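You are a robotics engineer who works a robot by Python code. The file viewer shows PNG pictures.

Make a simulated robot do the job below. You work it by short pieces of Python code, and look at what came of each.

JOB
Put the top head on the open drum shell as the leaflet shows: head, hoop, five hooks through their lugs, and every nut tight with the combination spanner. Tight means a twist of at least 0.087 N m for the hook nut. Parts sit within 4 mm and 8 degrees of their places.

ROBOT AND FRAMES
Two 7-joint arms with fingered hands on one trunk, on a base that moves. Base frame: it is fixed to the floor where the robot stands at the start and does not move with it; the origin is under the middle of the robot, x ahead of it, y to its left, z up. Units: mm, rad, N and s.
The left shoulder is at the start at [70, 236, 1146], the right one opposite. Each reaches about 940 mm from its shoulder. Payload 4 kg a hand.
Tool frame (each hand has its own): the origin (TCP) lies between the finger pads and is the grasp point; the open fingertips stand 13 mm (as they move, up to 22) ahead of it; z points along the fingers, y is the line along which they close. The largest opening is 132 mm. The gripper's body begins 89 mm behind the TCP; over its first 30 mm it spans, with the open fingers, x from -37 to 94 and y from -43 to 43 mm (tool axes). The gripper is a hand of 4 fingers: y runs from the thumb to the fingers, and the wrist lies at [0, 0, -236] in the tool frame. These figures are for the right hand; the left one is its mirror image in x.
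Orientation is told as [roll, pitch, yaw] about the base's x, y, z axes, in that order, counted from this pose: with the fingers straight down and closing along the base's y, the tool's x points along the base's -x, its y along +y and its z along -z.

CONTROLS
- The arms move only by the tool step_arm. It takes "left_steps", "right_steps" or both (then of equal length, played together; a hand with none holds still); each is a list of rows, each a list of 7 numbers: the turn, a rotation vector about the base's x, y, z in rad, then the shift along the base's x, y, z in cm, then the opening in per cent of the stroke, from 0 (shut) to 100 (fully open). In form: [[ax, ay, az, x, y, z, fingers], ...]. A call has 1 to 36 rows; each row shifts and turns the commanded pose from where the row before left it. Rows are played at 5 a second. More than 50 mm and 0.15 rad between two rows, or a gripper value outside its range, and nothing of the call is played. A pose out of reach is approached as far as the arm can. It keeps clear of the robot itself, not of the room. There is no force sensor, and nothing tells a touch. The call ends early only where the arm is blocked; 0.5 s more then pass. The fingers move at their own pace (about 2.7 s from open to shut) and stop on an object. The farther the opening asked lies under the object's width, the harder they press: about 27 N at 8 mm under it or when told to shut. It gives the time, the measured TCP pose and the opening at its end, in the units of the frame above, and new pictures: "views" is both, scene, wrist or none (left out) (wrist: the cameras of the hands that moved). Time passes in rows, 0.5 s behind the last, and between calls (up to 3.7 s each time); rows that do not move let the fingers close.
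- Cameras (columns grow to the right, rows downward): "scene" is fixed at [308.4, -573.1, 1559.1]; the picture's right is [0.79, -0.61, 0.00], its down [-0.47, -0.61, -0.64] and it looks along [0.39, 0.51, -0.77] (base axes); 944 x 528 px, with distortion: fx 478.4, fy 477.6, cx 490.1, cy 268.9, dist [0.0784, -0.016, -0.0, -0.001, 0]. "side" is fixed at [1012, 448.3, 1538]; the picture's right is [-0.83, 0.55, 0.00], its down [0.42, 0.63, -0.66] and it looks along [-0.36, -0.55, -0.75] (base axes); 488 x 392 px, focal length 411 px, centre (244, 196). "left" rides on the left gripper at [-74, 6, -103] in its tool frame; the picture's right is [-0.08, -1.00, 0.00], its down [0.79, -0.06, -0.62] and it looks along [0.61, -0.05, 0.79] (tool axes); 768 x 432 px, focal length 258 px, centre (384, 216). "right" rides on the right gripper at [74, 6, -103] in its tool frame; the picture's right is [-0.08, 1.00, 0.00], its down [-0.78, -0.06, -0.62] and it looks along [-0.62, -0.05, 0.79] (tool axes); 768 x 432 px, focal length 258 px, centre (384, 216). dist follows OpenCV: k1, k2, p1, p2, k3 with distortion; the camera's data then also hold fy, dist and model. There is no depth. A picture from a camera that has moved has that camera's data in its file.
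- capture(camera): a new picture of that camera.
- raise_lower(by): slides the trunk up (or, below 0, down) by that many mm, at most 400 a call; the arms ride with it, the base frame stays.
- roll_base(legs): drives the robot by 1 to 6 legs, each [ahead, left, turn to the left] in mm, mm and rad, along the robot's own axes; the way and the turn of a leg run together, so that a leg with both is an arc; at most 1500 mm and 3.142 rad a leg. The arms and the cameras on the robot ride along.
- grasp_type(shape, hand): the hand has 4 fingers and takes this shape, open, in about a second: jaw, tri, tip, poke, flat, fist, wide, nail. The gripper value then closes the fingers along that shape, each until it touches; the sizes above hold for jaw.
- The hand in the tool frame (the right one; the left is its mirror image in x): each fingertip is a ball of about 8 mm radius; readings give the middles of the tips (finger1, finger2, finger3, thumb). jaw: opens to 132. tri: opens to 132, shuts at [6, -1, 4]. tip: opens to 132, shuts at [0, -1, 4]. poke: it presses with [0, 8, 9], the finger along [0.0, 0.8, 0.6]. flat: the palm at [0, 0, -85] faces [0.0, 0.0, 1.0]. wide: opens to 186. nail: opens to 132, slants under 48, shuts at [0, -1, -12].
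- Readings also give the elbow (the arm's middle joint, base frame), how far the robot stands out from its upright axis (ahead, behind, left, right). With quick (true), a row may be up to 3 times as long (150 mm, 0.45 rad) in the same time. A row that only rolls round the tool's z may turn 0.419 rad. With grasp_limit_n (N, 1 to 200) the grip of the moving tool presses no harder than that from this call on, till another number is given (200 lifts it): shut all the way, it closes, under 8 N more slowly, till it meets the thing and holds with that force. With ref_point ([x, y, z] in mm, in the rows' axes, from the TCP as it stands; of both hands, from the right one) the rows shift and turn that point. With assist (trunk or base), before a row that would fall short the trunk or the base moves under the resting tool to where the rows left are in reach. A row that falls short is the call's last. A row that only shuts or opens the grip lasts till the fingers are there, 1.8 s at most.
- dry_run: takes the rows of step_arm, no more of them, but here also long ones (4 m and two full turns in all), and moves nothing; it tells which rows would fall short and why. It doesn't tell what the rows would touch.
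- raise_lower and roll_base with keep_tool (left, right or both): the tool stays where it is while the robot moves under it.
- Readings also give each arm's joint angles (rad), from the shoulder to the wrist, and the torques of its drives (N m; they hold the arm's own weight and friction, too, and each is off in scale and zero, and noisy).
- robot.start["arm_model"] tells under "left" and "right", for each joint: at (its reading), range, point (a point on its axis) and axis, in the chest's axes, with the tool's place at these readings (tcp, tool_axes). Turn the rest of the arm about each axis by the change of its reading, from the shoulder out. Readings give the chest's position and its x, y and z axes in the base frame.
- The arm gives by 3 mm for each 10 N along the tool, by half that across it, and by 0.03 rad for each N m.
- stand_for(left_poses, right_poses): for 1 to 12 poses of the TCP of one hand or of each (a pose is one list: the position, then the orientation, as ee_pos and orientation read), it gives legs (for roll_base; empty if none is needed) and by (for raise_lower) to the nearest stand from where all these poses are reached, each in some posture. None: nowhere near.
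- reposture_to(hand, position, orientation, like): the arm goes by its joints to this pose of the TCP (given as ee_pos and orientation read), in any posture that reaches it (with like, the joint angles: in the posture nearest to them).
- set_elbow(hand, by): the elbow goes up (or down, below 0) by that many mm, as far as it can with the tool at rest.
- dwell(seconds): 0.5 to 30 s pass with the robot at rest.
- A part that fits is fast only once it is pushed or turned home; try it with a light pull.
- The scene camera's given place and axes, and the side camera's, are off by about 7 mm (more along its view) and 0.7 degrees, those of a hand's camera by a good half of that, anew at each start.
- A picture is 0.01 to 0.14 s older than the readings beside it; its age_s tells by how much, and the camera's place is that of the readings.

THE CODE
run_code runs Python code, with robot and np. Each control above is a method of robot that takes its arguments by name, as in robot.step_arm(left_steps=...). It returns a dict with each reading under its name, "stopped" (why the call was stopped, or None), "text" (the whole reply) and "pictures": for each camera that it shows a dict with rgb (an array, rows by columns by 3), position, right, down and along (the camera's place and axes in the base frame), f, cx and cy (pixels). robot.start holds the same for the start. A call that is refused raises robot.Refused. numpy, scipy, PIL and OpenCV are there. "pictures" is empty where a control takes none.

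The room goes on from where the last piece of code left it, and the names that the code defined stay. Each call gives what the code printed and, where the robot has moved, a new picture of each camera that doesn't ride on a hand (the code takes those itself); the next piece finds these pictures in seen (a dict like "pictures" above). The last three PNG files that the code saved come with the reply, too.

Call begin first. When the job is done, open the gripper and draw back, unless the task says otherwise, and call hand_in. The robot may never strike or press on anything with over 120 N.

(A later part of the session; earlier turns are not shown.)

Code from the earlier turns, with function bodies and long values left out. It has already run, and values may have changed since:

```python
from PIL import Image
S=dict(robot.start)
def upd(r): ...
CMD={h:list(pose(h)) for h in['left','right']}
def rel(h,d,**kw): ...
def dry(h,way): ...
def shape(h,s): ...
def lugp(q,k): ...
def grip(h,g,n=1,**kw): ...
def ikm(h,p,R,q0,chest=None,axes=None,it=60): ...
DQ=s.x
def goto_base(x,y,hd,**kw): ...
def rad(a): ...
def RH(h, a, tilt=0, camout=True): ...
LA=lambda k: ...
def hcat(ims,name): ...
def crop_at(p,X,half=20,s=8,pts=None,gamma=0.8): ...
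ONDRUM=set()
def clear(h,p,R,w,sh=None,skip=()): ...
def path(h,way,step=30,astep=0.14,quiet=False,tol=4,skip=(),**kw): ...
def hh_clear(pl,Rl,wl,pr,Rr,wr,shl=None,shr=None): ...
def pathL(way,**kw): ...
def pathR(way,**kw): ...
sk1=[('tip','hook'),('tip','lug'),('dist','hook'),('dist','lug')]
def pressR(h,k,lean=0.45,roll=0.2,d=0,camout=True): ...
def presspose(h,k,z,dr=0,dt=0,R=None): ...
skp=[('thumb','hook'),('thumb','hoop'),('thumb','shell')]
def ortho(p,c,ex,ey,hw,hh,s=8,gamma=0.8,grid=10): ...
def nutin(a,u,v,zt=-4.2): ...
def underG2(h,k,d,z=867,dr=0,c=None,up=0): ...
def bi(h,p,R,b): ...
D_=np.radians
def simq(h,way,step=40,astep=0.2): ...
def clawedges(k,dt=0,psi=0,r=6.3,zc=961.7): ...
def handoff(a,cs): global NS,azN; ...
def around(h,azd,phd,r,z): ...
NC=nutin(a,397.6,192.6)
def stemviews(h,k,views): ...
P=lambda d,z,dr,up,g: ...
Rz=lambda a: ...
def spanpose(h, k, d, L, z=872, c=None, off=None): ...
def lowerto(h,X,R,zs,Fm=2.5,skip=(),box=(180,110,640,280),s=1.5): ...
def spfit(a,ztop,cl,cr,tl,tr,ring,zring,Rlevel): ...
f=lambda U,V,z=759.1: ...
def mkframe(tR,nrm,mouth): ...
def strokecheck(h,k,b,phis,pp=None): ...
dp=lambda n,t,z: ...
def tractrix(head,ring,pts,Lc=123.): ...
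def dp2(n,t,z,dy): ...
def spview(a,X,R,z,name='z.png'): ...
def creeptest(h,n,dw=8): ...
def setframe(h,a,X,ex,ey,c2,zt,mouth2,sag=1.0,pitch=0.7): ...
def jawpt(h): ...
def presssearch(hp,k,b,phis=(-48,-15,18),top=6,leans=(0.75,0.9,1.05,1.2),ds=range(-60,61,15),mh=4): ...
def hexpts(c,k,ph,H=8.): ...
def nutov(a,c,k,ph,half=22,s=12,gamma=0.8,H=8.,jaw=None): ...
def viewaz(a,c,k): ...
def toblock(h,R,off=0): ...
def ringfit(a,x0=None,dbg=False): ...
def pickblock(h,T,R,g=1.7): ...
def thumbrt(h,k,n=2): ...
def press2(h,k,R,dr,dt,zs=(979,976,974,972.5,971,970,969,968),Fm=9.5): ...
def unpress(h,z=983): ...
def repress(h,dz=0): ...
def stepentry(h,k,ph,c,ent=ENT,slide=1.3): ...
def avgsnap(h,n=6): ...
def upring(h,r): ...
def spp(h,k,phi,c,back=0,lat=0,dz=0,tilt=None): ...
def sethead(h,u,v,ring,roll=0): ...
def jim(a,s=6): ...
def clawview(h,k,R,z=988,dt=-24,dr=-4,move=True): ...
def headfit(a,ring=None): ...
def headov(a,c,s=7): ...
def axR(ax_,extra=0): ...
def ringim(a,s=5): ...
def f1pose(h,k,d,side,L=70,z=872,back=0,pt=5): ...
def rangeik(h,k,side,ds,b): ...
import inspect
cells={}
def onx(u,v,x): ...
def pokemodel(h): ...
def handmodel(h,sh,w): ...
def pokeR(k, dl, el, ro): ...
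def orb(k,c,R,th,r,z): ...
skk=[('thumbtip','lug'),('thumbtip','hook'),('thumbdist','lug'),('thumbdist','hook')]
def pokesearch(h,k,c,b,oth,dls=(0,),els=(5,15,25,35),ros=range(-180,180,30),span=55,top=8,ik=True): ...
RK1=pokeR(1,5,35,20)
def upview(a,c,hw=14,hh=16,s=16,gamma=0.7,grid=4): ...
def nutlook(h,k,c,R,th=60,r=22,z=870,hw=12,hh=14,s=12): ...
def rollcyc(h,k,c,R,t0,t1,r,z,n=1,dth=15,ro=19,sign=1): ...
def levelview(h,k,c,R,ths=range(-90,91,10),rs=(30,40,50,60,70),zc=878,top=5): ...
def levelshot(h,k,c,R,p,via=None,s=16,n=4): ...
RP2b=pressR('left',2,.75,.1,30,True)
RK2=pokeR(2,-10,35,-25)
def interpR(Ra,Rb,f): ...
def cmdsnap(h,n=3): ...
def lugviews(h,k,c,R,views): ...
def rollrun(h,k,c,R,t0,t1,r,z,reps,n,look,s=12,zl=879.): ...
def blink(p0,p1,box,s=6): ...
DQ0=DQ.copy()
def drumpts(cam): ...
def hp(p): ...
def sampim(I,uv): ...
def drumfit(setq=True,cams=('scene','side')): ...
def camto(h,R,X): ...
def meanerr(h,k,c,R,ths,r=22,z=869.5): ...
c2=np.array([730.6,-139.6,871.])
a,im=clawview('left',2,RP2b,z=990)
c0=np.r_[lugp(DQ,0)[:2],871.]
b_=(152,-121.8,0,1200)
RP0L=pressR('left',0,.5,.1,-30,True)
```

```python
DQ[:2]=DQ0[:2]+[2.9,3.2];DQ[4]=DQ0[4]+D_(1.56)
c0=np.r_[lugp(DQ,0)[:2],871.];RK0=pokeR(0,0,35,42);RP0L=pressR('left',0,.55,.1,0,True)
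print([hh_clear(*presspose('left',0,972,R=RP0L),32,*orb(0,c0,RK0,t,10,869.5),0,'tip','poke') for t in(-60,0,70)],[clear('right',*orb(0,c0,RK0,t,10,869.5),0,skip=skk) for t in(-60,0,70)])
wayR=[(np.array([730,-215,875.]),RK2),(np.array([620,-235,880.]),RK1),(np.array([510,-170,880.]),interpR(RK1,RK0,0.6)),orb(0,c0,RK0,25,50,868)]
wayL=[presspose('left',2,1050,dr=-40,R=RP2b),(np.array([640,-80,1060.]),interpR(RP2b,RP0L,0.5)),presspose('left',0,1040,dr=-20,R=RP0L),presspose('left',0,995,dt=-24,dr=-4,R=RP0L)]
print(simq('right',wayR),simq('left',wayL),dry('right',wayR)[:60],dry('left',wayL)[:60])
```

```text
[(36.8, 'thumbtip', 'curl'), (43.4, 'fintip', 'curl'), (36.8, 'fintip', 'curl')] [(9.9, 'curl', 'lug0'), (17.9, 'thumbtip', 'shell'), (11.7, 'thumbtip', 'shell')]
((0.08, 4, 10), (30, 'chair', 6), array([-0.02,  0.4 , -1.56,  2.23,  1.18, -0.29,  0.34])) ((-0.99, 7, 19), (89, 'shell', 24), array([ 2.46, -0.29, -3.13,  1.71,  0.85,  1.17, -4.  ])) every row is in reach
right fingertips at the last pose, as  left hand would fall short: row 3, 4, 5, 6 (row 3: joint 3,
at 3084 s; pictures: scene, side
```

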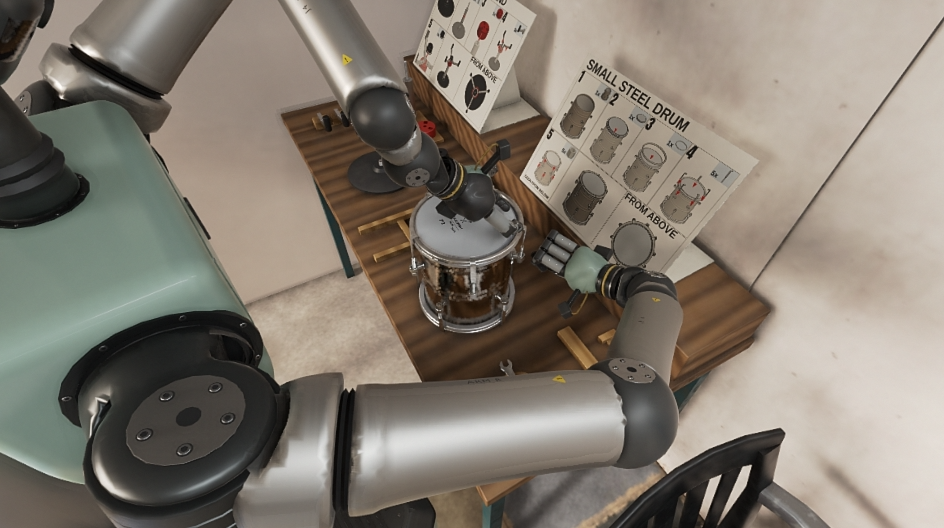

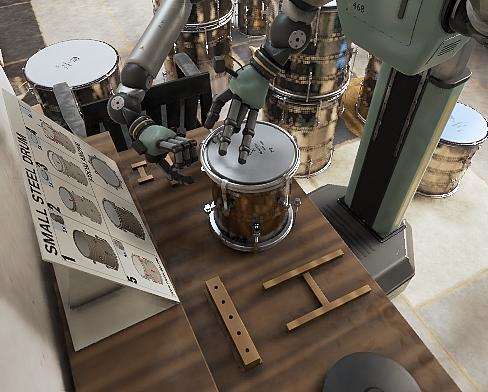

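```python
for b_ in[(90,-20,0,1200),(100,50,0,1200),(60,20,0,1200),(130,80,0,1200)]:
    print(b_,bi('right',*orb(0,c0,RK0,0,12,870),b_),bi('right',*orb(0,c0,RK0,25,50,868),b_),bi('left',*presspose('left',0,975,R=RP0L),b_))
```

```text
(90, -20, 0, 1200) (0.26, 4, (75, 'lug0'), [0.4, 0.7, -1.6, 2.2, 1.1, -0.5, 0.8]) (0.19, 4, (99, 'chair'), [0.2, 0.7, -1.6, 2.3, 1.1, -0.4, 0.7]) (0.19, 2, (69, 'shell'), [2.1, -0.2, -2.4, 1.2, -1.0, 1.3, 1.2])
(100, 50, 0, 1200) (0.18, 4, (75, 'lug0'), [0.5, 0.9, -1.8, 2.3, 1.1, -0.4, 0.9]) (0.13, 4, (114, 'lug0'), [0.3, 1.0, -1.8, 2.4, 1.2, -0.3, 0.8]) (0.06, 2, (69, 'shell'), [2.1, -0.3, -2.4, 1.1, -0.8, 1.4, 1.5])
(60, 20, 0, 1200) (0.27, 4, (75, 'lug0'), [0.6, 0.8, -1.8, 2.2, 1.1, -0.5, 1.0]) (0.2, 4, (114, 'lug0'), [0.5, 0.9, -1.8, 2.3, 1.1, -0.4, 0.9]) (0.04, 3, (69, 'shell'), [2.0, -0.4, -2.5, 1.0, -0.6, 1.5, 1.5])
(130, 80, 0, 1200) (0.12, 4, (75, 'lug0'), [0.4, 1.0, -1.8, 2.4, 1.2, -0.3, 0.9]) (0.09, 4, (114, 'lug0'), [0.3, 1.1, -1.8, 2.4, 1.2, -0.2, 0.9]) (0.04, 2, (69, 'shell'), [2.1, -0.4, -2.3, 1.1, -0.8, 1.4, 1.6])
at 3084 s; pictures: none, as the robot has not moved
```

```python
for ln,d in[(.35,0),(.35,25),(.5,30)]:
  RP0L=pressR('left',0,ln,.1,d,True);print(ln,d,[hh_clear(*presspose('left',0,972,R=RP0L),32,*orb(0,c0,RK0,t,10,869.5),0,'tip','poke') for t in(-60,0,70)])
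  for b_ in[(90,-70,0,1200),(110,-60,0,1200)]:
    print('  ',b_,bi('right',*orb(0,c0,RK0,25,50,868),b_),bi('left',*presspose('left',0,975,R=RP0L),b_))
```

```text
0.35 0 [(36.9, 'thumbtip', 'curl'), (43.0, 'fintip', 'curl'), (36.5, 'fintip', 'curl')]
   (90, -70, 0, 1200) (0.26, 4, (89, 'chair'), [0.2, 0.6, -1.5, 2.3, 1.1, -0.4, 0.6]) (0.39, 5, (80, 'shell'), [2.1, 0.1, -2.2, 1.5, -1.1, 0.9, 1.3])
   (110, -60, 0, 1200) (0.22, 4, (92, 'chair'), [0.1, 0.6, -1.5, 2.3, 1.1, -0.4, 0.5]) (0.42, 3, (80, 'shell'), [2.1, 0.1, -2.2, 1.6, -1.0, 0.9, 1.4])
0.35 25 [(37.0, 'thumbtip', 'curl'), (44.5, 'thumbtip', 'curl'), (45.1, 'thumbtip', 'curl')]
   (90, -70, 0, 1200) (0.26, 4, (89, 'chair'), [0.2, 0.6, -1.5, 2.3, 1.1, -0.4, 0.6]) (0.43, 5, (80, 'shell'), [2.1, 0.2, -2.0, 1.6, -1.0, 0.8, 1.7])
   (110, -60, 0, 1200) (0.22, 4, (92, 'chair'), [0.1, 0.6, -1.5, 2.3, 1.1, -0.4, 0.5]) (0.44, 5, (80, 'shell'), [2.0, 0.2, -2.0, 1.7, -1.0, 0.8, 1.8])
0.5 30 [(37.0, 'thumbtip', 'curl'), (44.5, 'thumbtip', 'curl'), (45.1, 'thumbtip', 'curl')]
   (90, -70, 0, 1200) (0.26, 4, (89, 'chair'), [0.2, 0.6, -1.5, 2.3, 1.1, -0.4, 0.6]) (0.43, 5, (72, 'shell'), [2.0, 0.2, -2.1, 1.5, -1.0, 0.9, 1.7])
   (110, -60, 0, 1200) (0.22, 4, (92, 'chair'), [0.1, 0.6, -1.5, 2.3, 1.1, -0.4, 0.5]) (0.45, 5, (72, 'shell'), [2.0, 0.3, -2.0, 1.6, -1.0, 0.9, 1.8])
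at 3084 s; pictures: none, as the robot has not moved
```

```python
RP0L=pressR('left',0,.45,.1,15,True)
pathR([(np.array([730,-215,875.]),RK2),(np.array([640,-265,880.]),RK1)],step=25,skip=skk,quiet=True)
wayL=[presspose('left',2,1060,dr=-50,R=RP2b),(np.array([660,-50,1060.]),RH('left',LA(3),-0.2)),(np.array([660,-50,1060.]),RH('left',LA(4),-0.1))]
print(simq('left',wayL));pathL(wayL,step=30,astep=0.149,skip=skp,quiet=True)
goto_base(90,-70,0)
wayR=[(np.array([500,-160,880.]),interpR(RK1,RK0,0.6)),orb(0,c0,RK0,25,50,868)]
wayL=[presspose('left',0,1040,dr=-20,R=RP0L),presspose('left',0,995,dt=-24,dr=-4,R=RP0L)]
print(simq('right',wayR),simq('left',wayL),dry('right',wayR)[:30],dry('left',wayL)[:30])
pathR(wayR,step=25,skip=skk,quiet=True);pathL(wayL,step=30,astep=0.149,skip=skp,quiet=True)
a,im=clawview('left',0,RP0L,z=990);print(np.round(a['tp']-CMD['left'][0],1));im.save('y.png')
V=lugviews('right',0,c0,RK0,[(35,45,868),(55,26,869),(70,19,870)])
```

```text
hand-hand (62.5, 'thumbtip', 'curl')
((0.27, 4, 2), (92, 'shell', 24), array([ 2.41,  0.15, -2.2 ,  1.7 , -1.13,  0.76, -0.01]))
hand-hand (148.8, 'thumb', 'curl')
base None [88.5, -66.1, -0.0] [[597.1, -1.2, 1060.0], [579.2, -214.1, 880.1]]
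((0.15, 4, 4), (73, 'chair', 6), array([ 0.27,  0.57, -1.64,  2.25,  1.2 , -0.45,  0.59])) ((0.26, 3, 4), (95, 'shell', 24), array([ 2.12,  0.15, -2.2 ,  1.46, -1.06,  1.06,  1.42])) every row is in reach
right fi every row is in reach
left fin
hand-hand (121.8, 'sparetip', 'curl')
hand-hand (100.5, 'fintip', 'curl')
[0.2 1.3 1.6]
err [0.7 1.1 1.9] viewaz 13 el 19 dist 161
err [ 0.6  0.7 -0.3] viewaz 13 el 22 dist 140
err [-0.1  0.1  1.7] viewaz 13 el 24 dist 132
at 3104 s; pictures: scene, side, y.png, z.png
```

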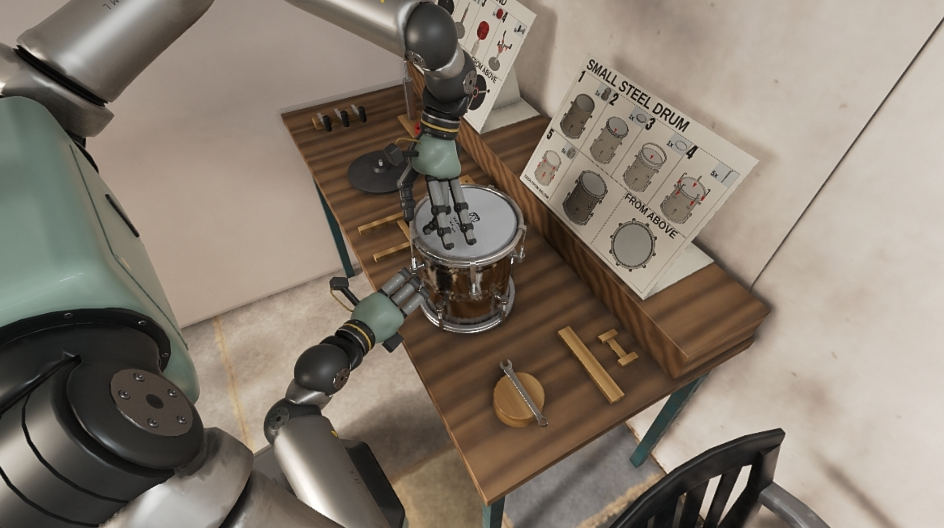

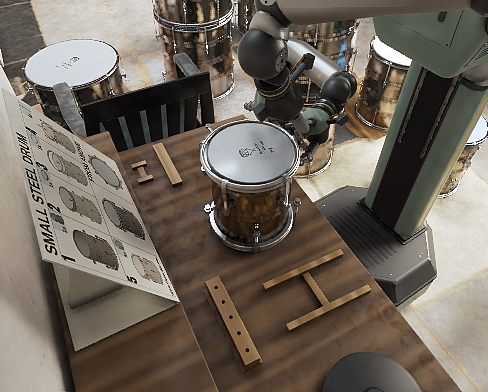

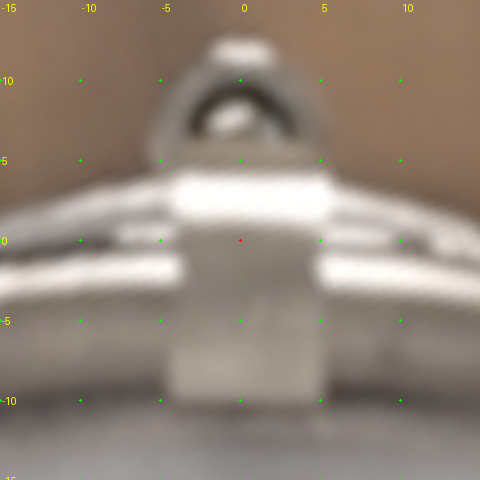

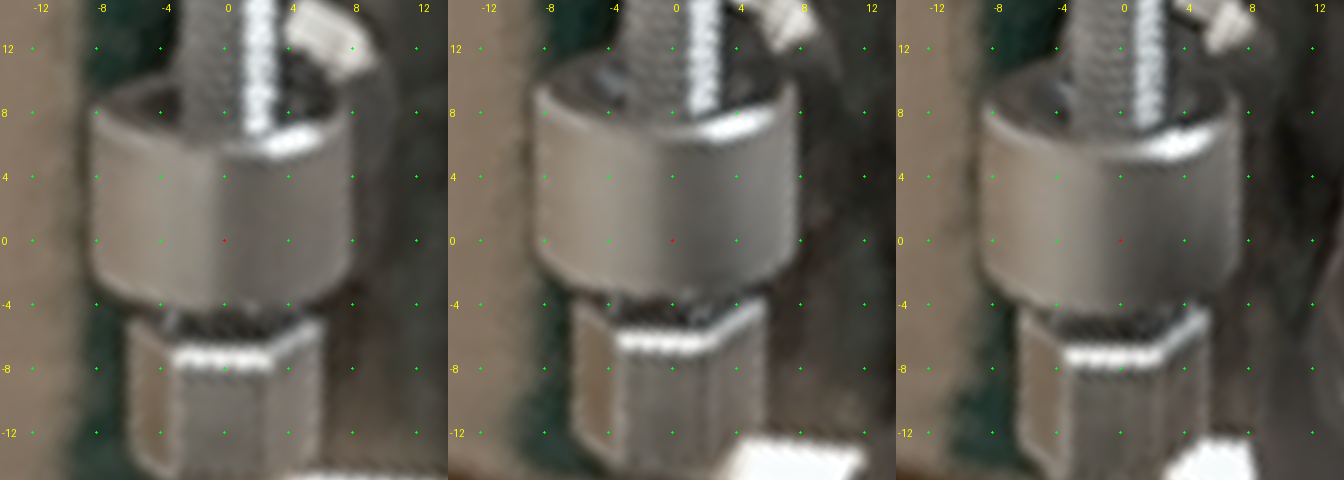

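```python
z_=press2('left',0,RP0L,0.6,0.6,zs=(979,976,974,972.5,971,970),Fm=10)
c0=c0+[0.3,0.4,0]
a=rollrun('right',0,c0,RK0,-58,68,10.9,868.6,3,3,(68,22,868),zl=876);print(thumbrt('left',0));x=drumfit(False)
```

```text
hover [ 98.4   0.8 982.2]
979 [-1.  -0.9 -0.3] [ 98.4   1.7 978.8]
976 [0.2 1.9 3.9] [ 98.3   0.7 978.5]
974 [-0.9  2.3  9.4] [ 98.1   0.3 978.8]
972.5 [-2.1  3.4 11.4] [ 98.8   0.  978.5]
[ 98.4   0.8 972.9]
drum shift [ 6.5 -5.3] deg 5.81 cost 3.975 [array([ 7.6, -5.6,  9.3]), array([ 6.2, -5.6, 10. ])]
at 3140 s; pictures: scene, side, z.png
```

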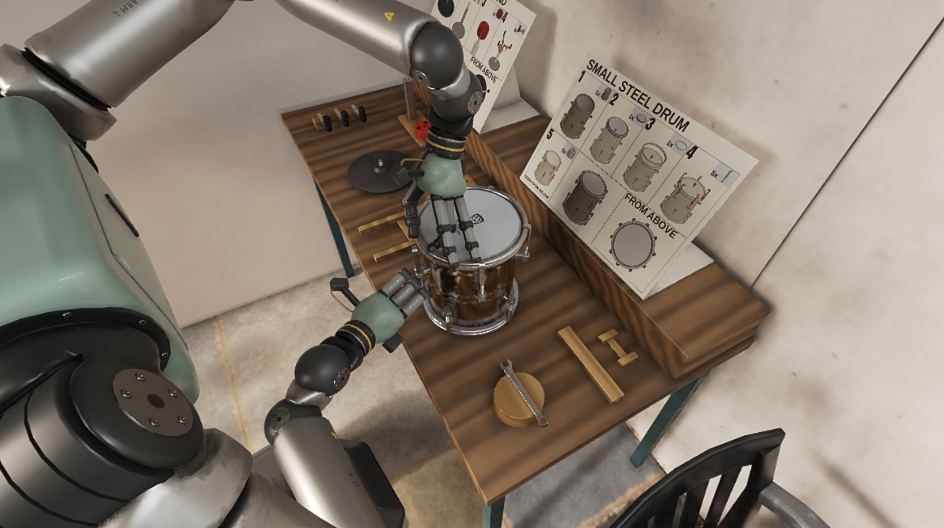

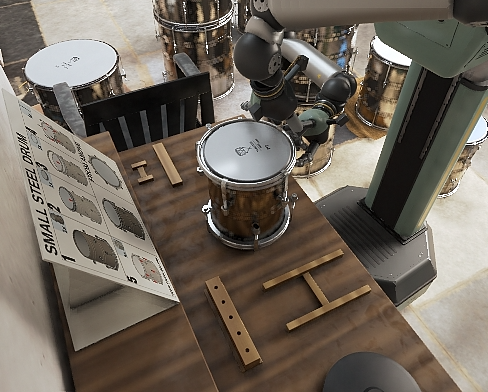

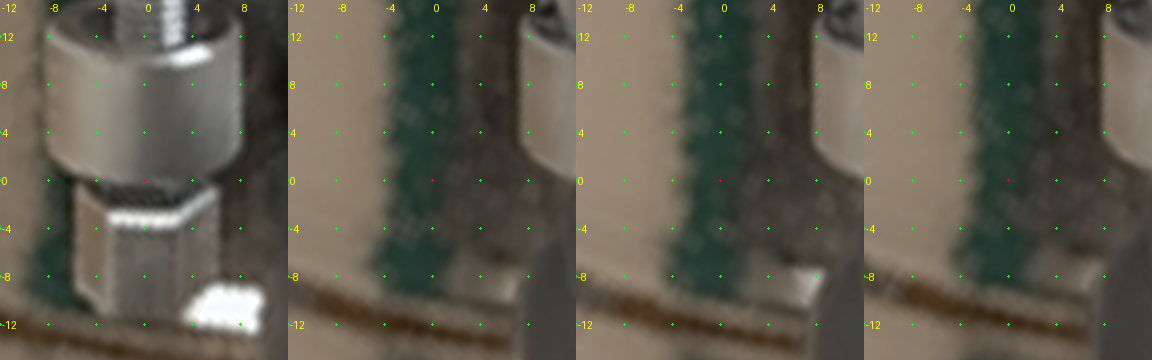

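```python
rel('right',15*rad(LA(0)+0.3),step=10,skip=skk,quiet=True,tol=0);unpress('left',990);x=drumfit(True);x=drumfit(True)
a,im=clawview('left',0,RP0L,z=990);print(np.round(a['tp']-CMD['left'][0],1));im.save('y.png');Image.fromarray(a['rgb']).save('l.png')
c0=np.r_[lugp(DQ,0)[:2],871.];print(c0);RK0=pokeR(0,0,35,42)
V=lugviews('right',0,c0,RK0,[(35,45,868),(55,26,869),(70,20,868)])
```

```text
drum shift [ 6.4 -5.3] deg 5.75 cost 4.07 [array([ 7.8, -5.4,  9.2]), array([ 6.1, -5.6, 10. ])]
drum shift [ 6.4 -5.3] deg 5.75 cost 4.072 [array([ 7.8, -5.4,  9.2]), array([ 6.1, -5.6, 10. ])]
[ 1.  -0.5  0.8]
[556.42  -57.814 871.   ]
err [2.4 2.2 2.3] viewaz 13 el 19 dist 161
err [0.7 2.  2.7] viewaz 13 el 22 dist 140
err [0.5 2.7 0.9] viewaz 13 el 23 dist 132
at 3147 s; pictures: scene, side, y.png, l.png, z.png
```

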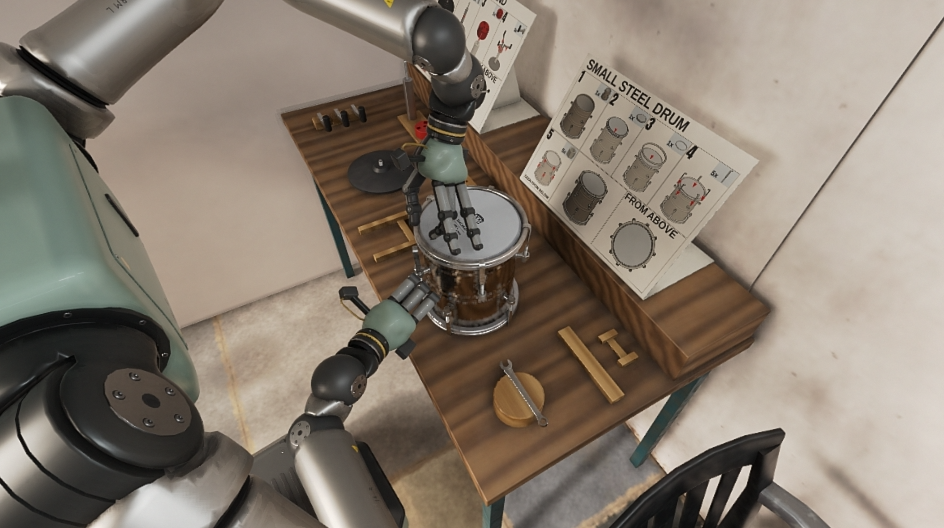

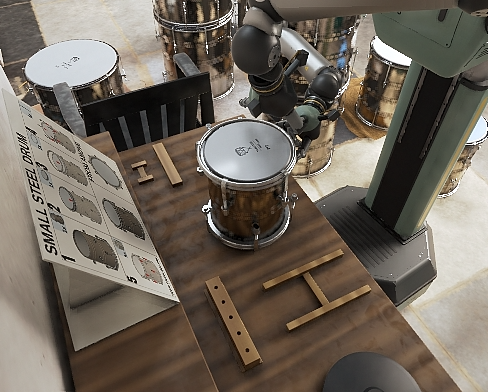

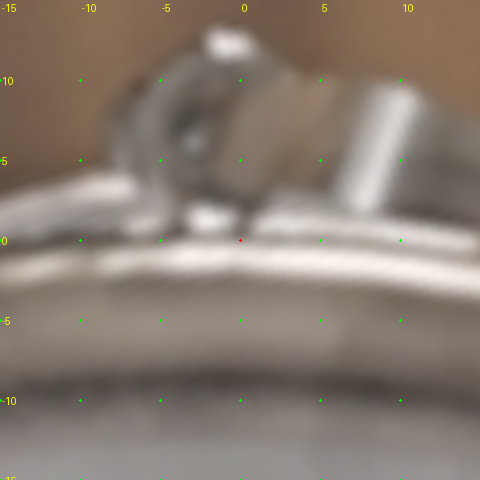

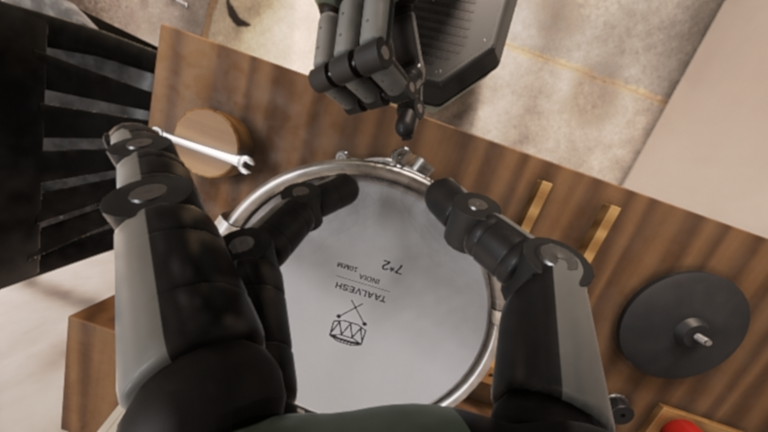

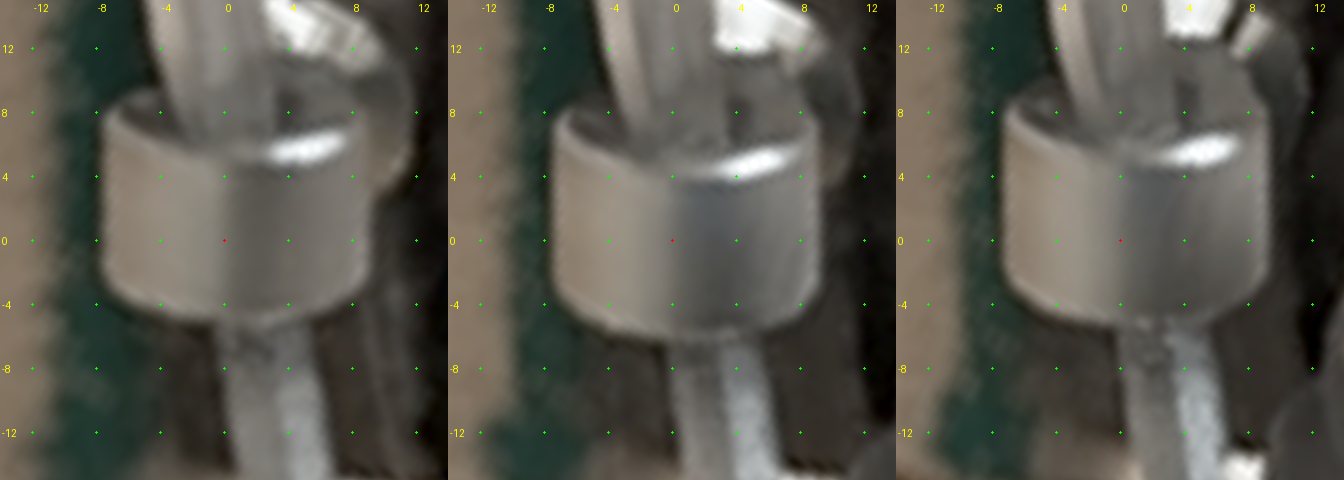

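```python
path('right',[orb(0,c0,RK0,50,55,868)],step=12,skip=skk,quiet=True,tol=2);upd(robot.dwell(seconds=0.5));b=avgsnap('right',4);Image.fromarray(b['rgb']).save('r.png')
def hookim(b,k,s=7):
    c=np.r_[lugp(DQ,k)[:2],895];vd=b['position']-c;vd[2]=0;vd/=np.linalg.norm(vd);return ortho(b,c,np.cross([0,0,1],vd),np.array([0,0,1.]),35,75,s=s,grid=10)
sd2=avgsnap('side',3);sc2=avgsnap('scene',3)
hcat([hookim(b,0),crop_at(sc2,np.r_[c0[:2],895],40,12)],'z.png')
```

```text
at 3149 s; pictures: scene, side, r.png, z.png
```

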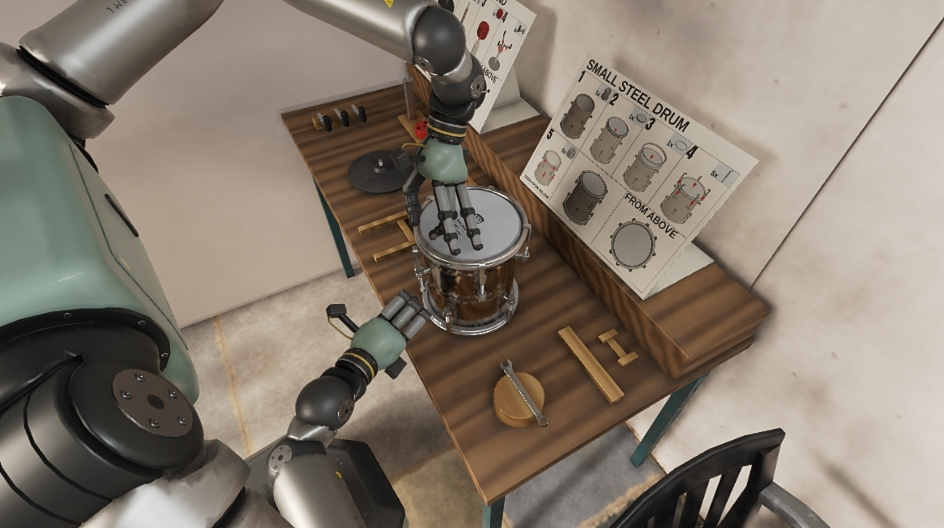

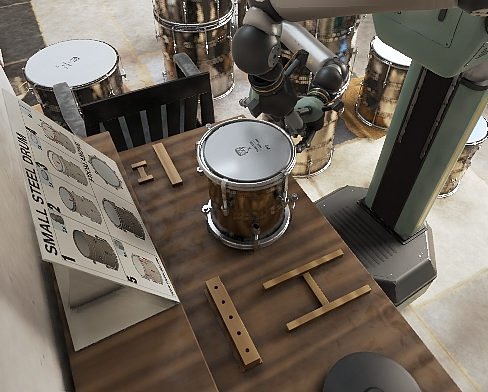

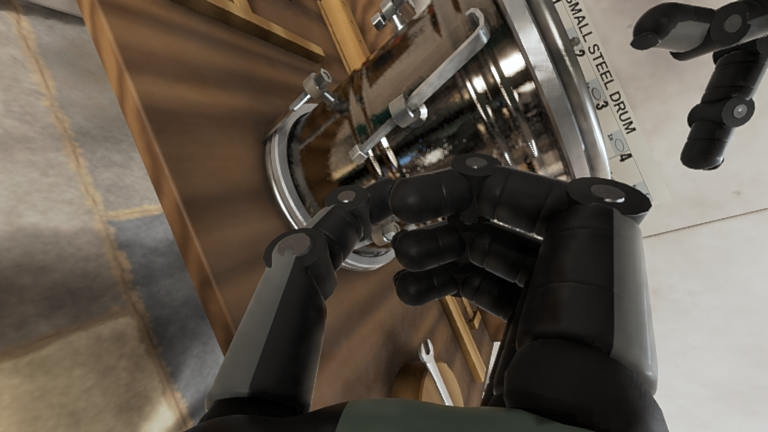

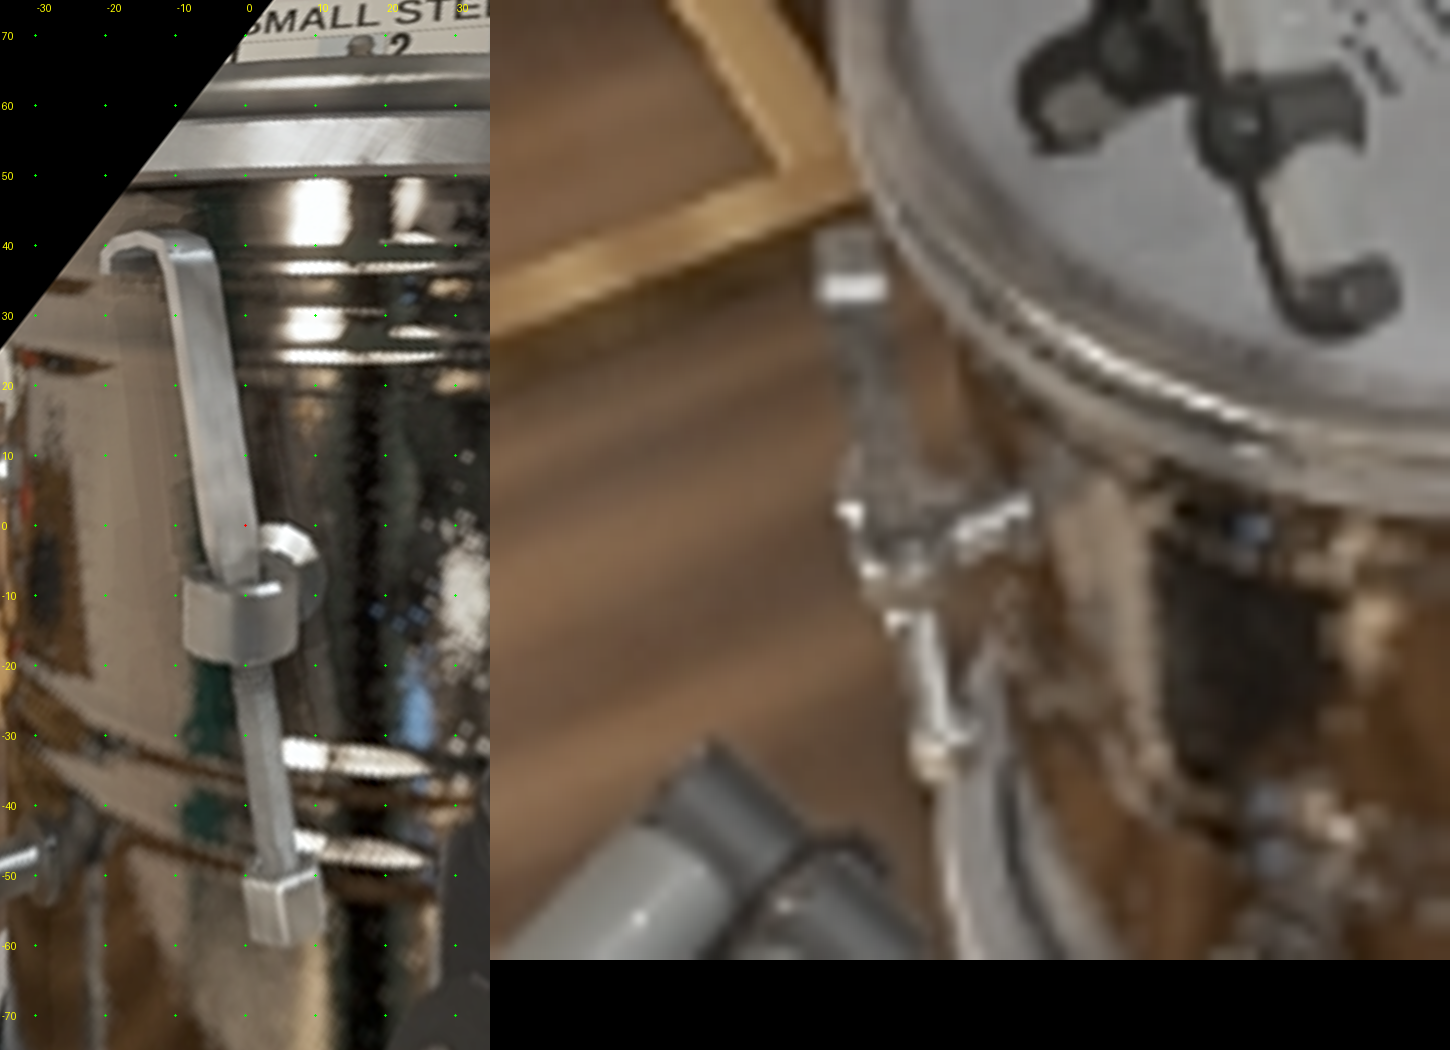

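```python
q0=np.array(S['right_joint angles']);print(q0,NC)
ONDRUM.discard(0)
for d in(-45,-35,-20,0,10,20):
    out=[]
    for z_,up in((842,0),(848,-13),(875,-13),(875,0)):
        p,R=underG2('right',0,d,z_,-8 if up and z_<860 else 0,None,up);q,m,j=ikm('right',p,R,q0);out.append((clear('right',p,R,12,sh='nail',skip=sk1),round(float(m),2),j))
    print(d,out,np.round(q,1))
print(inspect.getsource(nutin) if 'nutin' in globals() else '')
for i in(255,256,257,260,262):print('#--',i);print(cells[i][:900])
```

```text
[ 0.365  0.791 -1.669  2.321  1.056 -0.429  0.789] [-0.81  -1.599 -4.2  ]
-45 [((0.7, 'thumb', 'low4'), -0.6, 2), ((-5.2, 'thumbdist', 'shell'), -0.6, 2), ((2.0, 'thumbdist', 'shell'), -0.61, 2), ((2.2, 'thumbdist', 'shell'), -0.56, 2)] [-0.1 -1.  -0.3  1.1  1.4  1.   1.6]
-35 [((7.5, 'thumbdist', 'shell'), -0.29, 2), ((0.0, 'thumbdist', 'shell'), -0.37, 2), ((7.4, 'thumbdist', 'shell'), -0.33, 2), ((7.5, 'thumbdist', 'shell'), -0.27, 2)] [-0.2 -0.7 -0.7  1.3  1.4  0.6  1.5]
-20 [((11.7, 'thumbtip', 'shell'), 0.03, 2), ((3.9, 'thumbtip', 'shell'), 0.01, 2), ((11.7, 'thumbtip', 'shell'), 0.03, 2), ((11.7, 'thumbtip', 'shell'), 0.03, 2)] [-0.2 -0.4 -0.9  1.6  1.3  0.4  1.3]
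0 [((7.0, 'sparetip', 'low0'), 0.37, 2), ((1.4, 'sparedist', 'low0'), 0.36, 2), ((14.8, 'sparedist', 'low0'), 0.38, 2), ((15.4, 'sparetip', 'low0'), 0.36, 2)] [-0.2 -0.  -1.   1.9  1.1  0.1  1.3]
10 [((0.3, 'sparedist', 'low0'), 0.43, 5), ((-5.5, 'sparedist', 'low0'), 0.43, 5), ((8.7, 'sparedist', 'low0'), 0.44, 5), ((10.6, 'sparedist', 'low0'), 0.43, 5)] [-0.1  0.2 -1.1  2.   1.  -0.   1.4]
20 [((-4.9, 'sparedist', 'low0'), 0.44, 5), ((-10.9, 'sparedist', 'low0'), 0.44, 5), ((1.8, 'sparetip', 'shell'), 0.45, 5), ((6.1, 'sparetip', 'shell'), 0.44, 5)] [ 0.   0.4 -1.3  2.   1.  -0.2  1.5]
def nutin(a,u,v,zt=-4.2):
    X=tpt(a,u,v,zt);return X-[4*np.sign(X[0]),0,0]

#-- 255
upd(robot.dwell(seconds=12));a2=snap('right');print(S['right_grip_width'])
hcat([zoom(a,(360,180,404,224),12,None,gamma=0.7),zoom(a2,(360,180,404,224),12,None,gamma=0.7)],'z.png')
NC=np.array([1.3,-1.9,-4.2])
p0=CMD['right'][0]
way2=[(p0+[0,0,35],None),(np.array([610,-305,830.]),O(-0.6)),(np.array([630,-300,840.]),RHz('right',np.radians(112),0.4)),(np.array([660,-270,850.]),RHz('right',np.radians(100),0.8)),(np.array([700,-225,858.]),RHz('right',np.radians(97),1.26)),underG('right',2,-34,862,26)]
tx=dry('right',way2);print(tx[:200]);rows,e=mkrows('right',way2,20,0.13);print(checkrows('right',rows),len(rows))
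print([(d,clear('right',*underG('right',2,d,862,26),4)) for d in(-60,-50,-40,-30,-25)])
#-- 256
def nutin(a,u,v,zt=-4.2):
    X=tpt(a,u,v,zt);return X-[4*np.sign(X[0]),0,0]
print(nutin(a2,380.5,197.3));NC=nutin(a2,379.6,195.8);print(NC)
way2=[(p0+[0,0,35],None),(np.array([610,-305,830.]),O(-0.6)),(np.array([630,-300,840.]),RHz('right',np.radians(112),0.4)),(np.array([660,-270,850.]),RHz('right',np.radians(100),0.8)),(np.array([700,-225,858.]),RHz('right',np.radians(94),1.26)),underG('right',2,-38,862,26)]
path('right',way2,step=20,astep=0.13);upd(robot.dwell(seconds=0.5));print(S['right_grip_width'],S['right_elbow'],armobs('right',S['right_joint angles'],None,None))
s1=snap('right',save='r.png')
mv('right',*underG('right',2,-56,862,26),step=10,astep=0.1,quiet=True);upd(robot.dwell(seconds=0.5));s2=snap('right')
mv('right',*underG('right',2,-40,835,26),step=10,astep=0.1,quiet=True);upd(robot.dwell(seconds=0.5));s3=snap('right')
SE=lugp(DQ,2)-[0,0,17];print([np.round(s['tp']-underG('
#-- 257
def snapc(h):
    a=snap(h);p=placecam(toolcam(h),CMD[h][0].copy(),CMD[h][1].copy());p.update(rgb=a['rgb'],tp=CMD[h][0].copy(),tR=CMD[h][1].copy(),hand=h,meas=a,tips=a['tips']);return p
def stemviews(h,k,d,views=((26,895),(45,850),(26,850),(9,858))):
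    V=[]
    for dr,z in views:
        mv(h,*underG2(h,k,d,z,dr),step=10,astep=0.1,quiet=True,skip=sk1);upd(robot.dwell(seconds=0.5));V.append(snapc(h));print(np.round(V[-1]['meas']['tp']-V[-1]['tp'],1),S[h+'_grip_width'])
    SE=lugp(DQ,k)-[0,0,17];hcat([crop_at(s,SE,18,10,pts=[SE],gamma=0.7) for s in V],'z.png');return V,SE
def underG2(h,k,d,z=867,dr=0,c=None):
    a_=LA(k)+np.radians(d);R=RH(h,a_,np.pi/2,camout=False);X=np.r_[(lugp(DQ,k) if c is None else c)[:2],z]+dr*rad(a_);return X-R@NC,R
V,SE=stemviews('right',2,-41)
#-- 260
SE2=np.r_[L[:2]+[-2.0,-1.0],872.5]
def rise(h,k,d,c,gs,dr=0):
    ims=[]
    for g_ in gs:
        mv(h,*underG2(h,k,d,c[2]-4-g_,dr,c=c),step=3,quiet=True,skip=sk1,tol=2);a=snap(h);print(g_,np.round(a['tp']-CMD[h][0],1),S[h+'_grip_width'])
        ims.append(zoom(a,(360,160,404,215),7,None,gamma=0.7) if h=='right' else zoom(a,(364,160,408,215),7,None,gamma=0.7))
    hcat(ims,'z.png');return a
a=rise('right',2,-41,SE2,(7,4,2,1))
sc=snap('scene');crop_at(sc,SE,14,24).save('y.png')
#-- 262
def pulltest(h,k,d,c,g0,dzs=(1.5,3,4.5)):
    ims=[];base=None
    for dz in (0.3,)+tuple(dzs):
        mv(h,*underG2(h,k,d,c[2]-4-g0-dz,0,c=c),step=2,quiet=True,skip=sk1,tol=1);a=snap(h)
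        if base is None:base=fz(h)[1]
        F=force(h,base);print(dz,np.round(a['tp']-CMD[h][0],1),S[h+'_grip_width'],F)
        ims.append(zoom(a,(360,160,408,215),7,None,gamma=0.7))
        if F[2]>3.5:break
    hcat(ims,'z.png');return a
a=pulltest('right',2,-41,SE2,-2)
at 3149 s; pictures: none, as the robot has not moved
```

```python
path('left',[presspose('left',0,1010,dt=-24,dr=-4,R=RP0L)],step=20,skip=skp,quiet=True)
P0=lambda d,z,dr,up=0,c=None:underG2('right',0,d,z,dr,c,up)
way=[orb(0,c0,RK0,25,75,865),P0(5,862,60)];print(simq('right',way));pathR(way,step=20,astep=0.13,skip=skk,quiet=True)
print(clear('right',*CMD['right'],132,sh='nail'));shape('right','nail');grip('right',14,8,grasp_limit_n=5)
V=[]
for d,z_,dr in[(8,862,30),(-18,862,30)]:
    path('right',[P0(d,z_,dr)],step=12,astep=0.1,quiet=True,skip=sk1);upd(robot.dwell(seconds=0.5));a=cmdsnap('right');V.append(a);print(np.round(a['meas']['tp']-a['tp'],1),S['right_grip_width'],S['right_fingertips'],np.round(S['right_joint angles'],2))
hcat([hookim(a,0,6) for a in V],'z.png');Image.fromarray(a['rgb']).save('r.png');l=avgsnap('left',3);crop_at(l,np.r_[lugp(DQ,0)[:2],930],25,14).save('y.png')
```

```text
((0.19, 4, 0), (87, 'chair', 6), array([-0.34,  0.09, -1.12,  1.95,  1.07,  0.16,  1.32]))
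hand-hand (120.5, 'fintip', 'curl')
(62.7, 'fintip', 'low0')
[1.1 1.7 1.6] 18.6 [[23.8, 101.8, -12.3], [0.3, 16.4, -11.0], [-22.9, 103.2, -12.3], [0.3, -19.7, -13.0]] [-0.19  0.16 -1.17  1.95  1.11  0.04  1.37]
MSG ["right hand out of reach, approached as far as the arm can: row 4 (row 4: the arm would meet the robot's body; short by 2.0 mm and 0.087 rad)"]
STOPPED None
right p=[533.1 -52.2 864.6] o=[ 1.224  1.566 -2.115] w=18.6 err=[2.4 8.4 1.8] aerr=[-0.004  0.002 -0.242] q=[-0.26 -0.1  -1.1   1.78  1.23  0.21  1.31]
Traceback (most recent call last):
  File "code478", line 7, in <module>
    path('right',[P0(d,z_,dr)],step=12,astep=0.1,quiet=True,skip=sk1);upd(robot.dwell(seconds=0.5));a=cmdsnap('right');V.append(a);print(np.round(a['meas']['tp']-a['tp'],1),S['right_grip_width'],S['right_fingertips'],np.round(S['right_joint angles'],2))
    ~~~~^^^^^^^^^^^^^^^^^^^^^^^^^^^^^^^^^^^^^^^^^^^^^^^^^^^^^^^^^^^^^
  File "code63", line 69, in path
    return play({h:rows},{h:e},quiet,**kw)
  File "code12", line 11, in play
    raise Stop()
Stop
at 3161 s; pictures: scene, side
```

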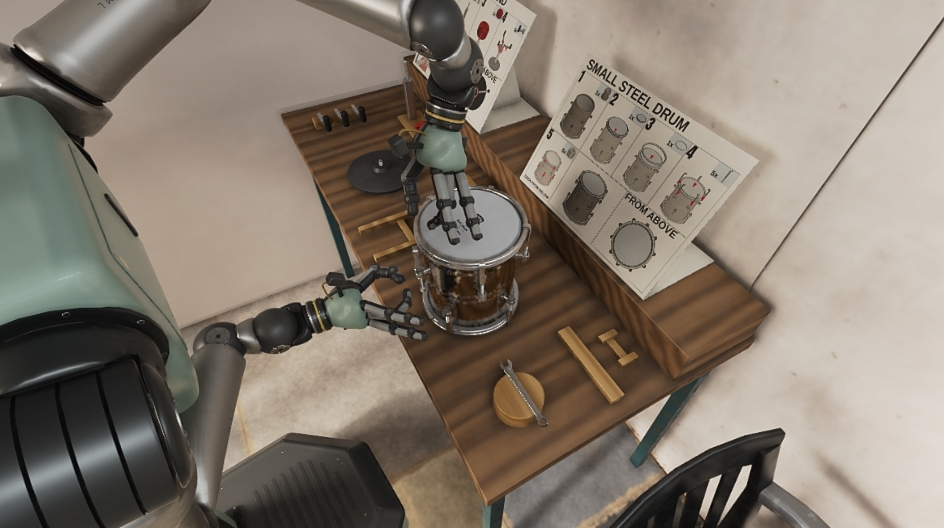

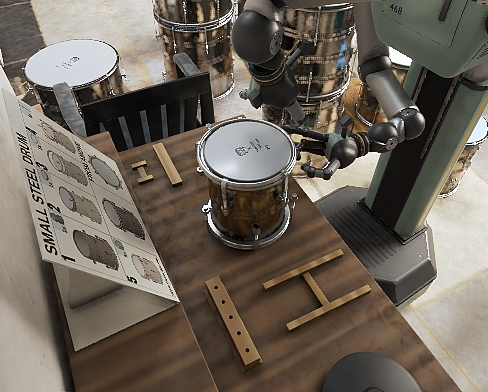

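```python
for b_ in[(50,80,0,1200),(60,150,0,1200),(90,120,-0.3,1200),(90,150,-0.45,1200),(70,60,-0.3,1200)]:
    print(b_,[ (lambda r:None if r is None else (r[0],r[1],r[3]))(bi('right',*P0(d,850,0),b_)) for d in(-30,10)])
    print('    ',[(ln,d,(lambda r:None if r is None else (r[0],r[1]))(bi('left',*presspose('left',0,975,R=pressR('left',0,ln,.1,d,True)),b_))) for ln,d in((.45,15),(.2,15),(.3,50))])
```

```text
(50, 80, 0, 1200) [(0.16, 2, [-0.2, -0.2, -0.7, 1.7, 1.2, 0.3, 1.4]), (0.44, 4, [-0.5, 0.1, -0.4, 2.1, 0.3, 0.0, 1.5])]
     [(0.45, 15, (0.04, 2)), (0.2, 15, (0.11, 2)), (0.3, 50, (0.31, 2))]
(60, 150, 0, 1200) [(0.29, 2, [-0.3, -0.1, -0.6, 1.9, 1.2, 0.2, 1.4]), (0.43, 4, [-0.2, 0.8, -1.0, 2.1, 1.0, -0.1, 1.9])]
     [(0.45, 15, None), (0.2, 15, None), (0.3, 50, (0.09, 2))]
(90, 120, -0.3, 1200) [(0.24, 2, [-0.2, -0.2, -0.9, 1.7, 1.2, 0.2, 1.4]), (0.49, 4, [-0.2, 0.4, -0.8, 2.0, 0.5, -0.1, 1.7])]
     [(0.45, 15, (0.45, 5)), (0.2, 15, (0.43, 5)), (0.3, 50, (0.41, 5))]
(90, 150, -0.45, 1200) [(0.29, 2, [-0.1, -0.1, -1.0, 1.6, 1.2, 0.1, 1.4]), (0.55, 4, [-0.3, 0.2, -0.6, 2.0, 0.1, -0.0, 1.6])]
     [(0.45, 15, (0.44, 5)), (0.2, 15, (0.42, 5)), (0.3, 50, (0.38, 5))]
(70, 60, -0.3, 1200) [(0.1, 2, [-0.1, -0.3, -1.0, 1.5, 1.2, 0.2, 1.4]), (0.6, 4, [0.1, 0.4, -1.2, 1.9, 0.8, -0.2, 1.7])]
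     [(0.45, 15, (0.43, 5)), (0.2, 15, (0.42, 5)), (0.3, 50, (0.41, 5))]
at 3161 s; pictures: none, as the robot has not moved
```

```python
path('right',[P0(15,880,100)],step=20,astep=0.1,quiet=True,skip=sk1);rel('left',[0,0,55],quiet=True,skip=skp)
goto_base(90,170,-0.45)
wayR=[P0(5,870,70),P0(8,862,30)];wayL=[presspose('left',0,1065,dt=-24,dr=-4,R=RP0L),presspose('left',0,1010,dt=-24,dr=-4,R=RP0L)]
print(simq('right',wayR),simq('left',wayL),dry('right',wayR+[P0(-35,862,30)])[:130],dry('left',wayL)[:30])
pathL(wayL,step=30,quiet=True,skip=skp);pathR(wayR,step=20,quiet=True,skip=sk1)
V=[]
for d,z_,dr in[(8,862,30),(-30,862,30)]:
    path('right',[P0(d,z_,dr)],step=12,astep=0.1,quiet=True,skip=sk1);upd(robot.dwell(seconds=0.5));a=cmdsnap('right');V.append(a);print(np.round(a['meas']['tp']-a['tp'],1),S['right_grip_width'],np.round(S['right_joint angles'],2))
hcat([hookim(a,0,6) for a in V],'z.png');Image.fromarray(a['rgb']).save('r.png');l=avgsnap('left',3);crop_at(l,np.r_[lugp(DQ,0)[:2],930],25,14).save('y.png')
```

```text
base None [92.6, 164.2, -0.466] [[534.1, -41.9, 1070.3], [422.8, -7.4, 881.8]]
((0.33, 4, 0), (89, 'lug0', 24), array([ 0.01,  0.59, -1.06,  2.05,  0.6 , -0.13,  1.84])) ((0.35, 5, 0), (110, 'shell', 24), array([ 2.08,  0.24, -2.12,  1.4 , -1.  ,  0.98,  1.86])) every row is in reach
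right fingertips at the last pose, as now bent (base frame): [[461.0, -111.0, 886.0], [517.0, -47.0, 863.0], every row is in reach
left fin
hand-hand (186.9, 'thumbtip', 'thumbtip')
hand-hand (135.6, 'thumbtip', 'cam')
[ 0.7  1.2 -0.6] 18.6 [ 0.    0.59 -1.05  2.06  0.6  -0.13  1.82]
[1.5 1.6 0.7] 18.6 [-0.14 -0.06 -1.07  1.75  1.19  0.09  1.36]
at 3174 s; pictures: scene, side, z.png, r.png, y.png
```

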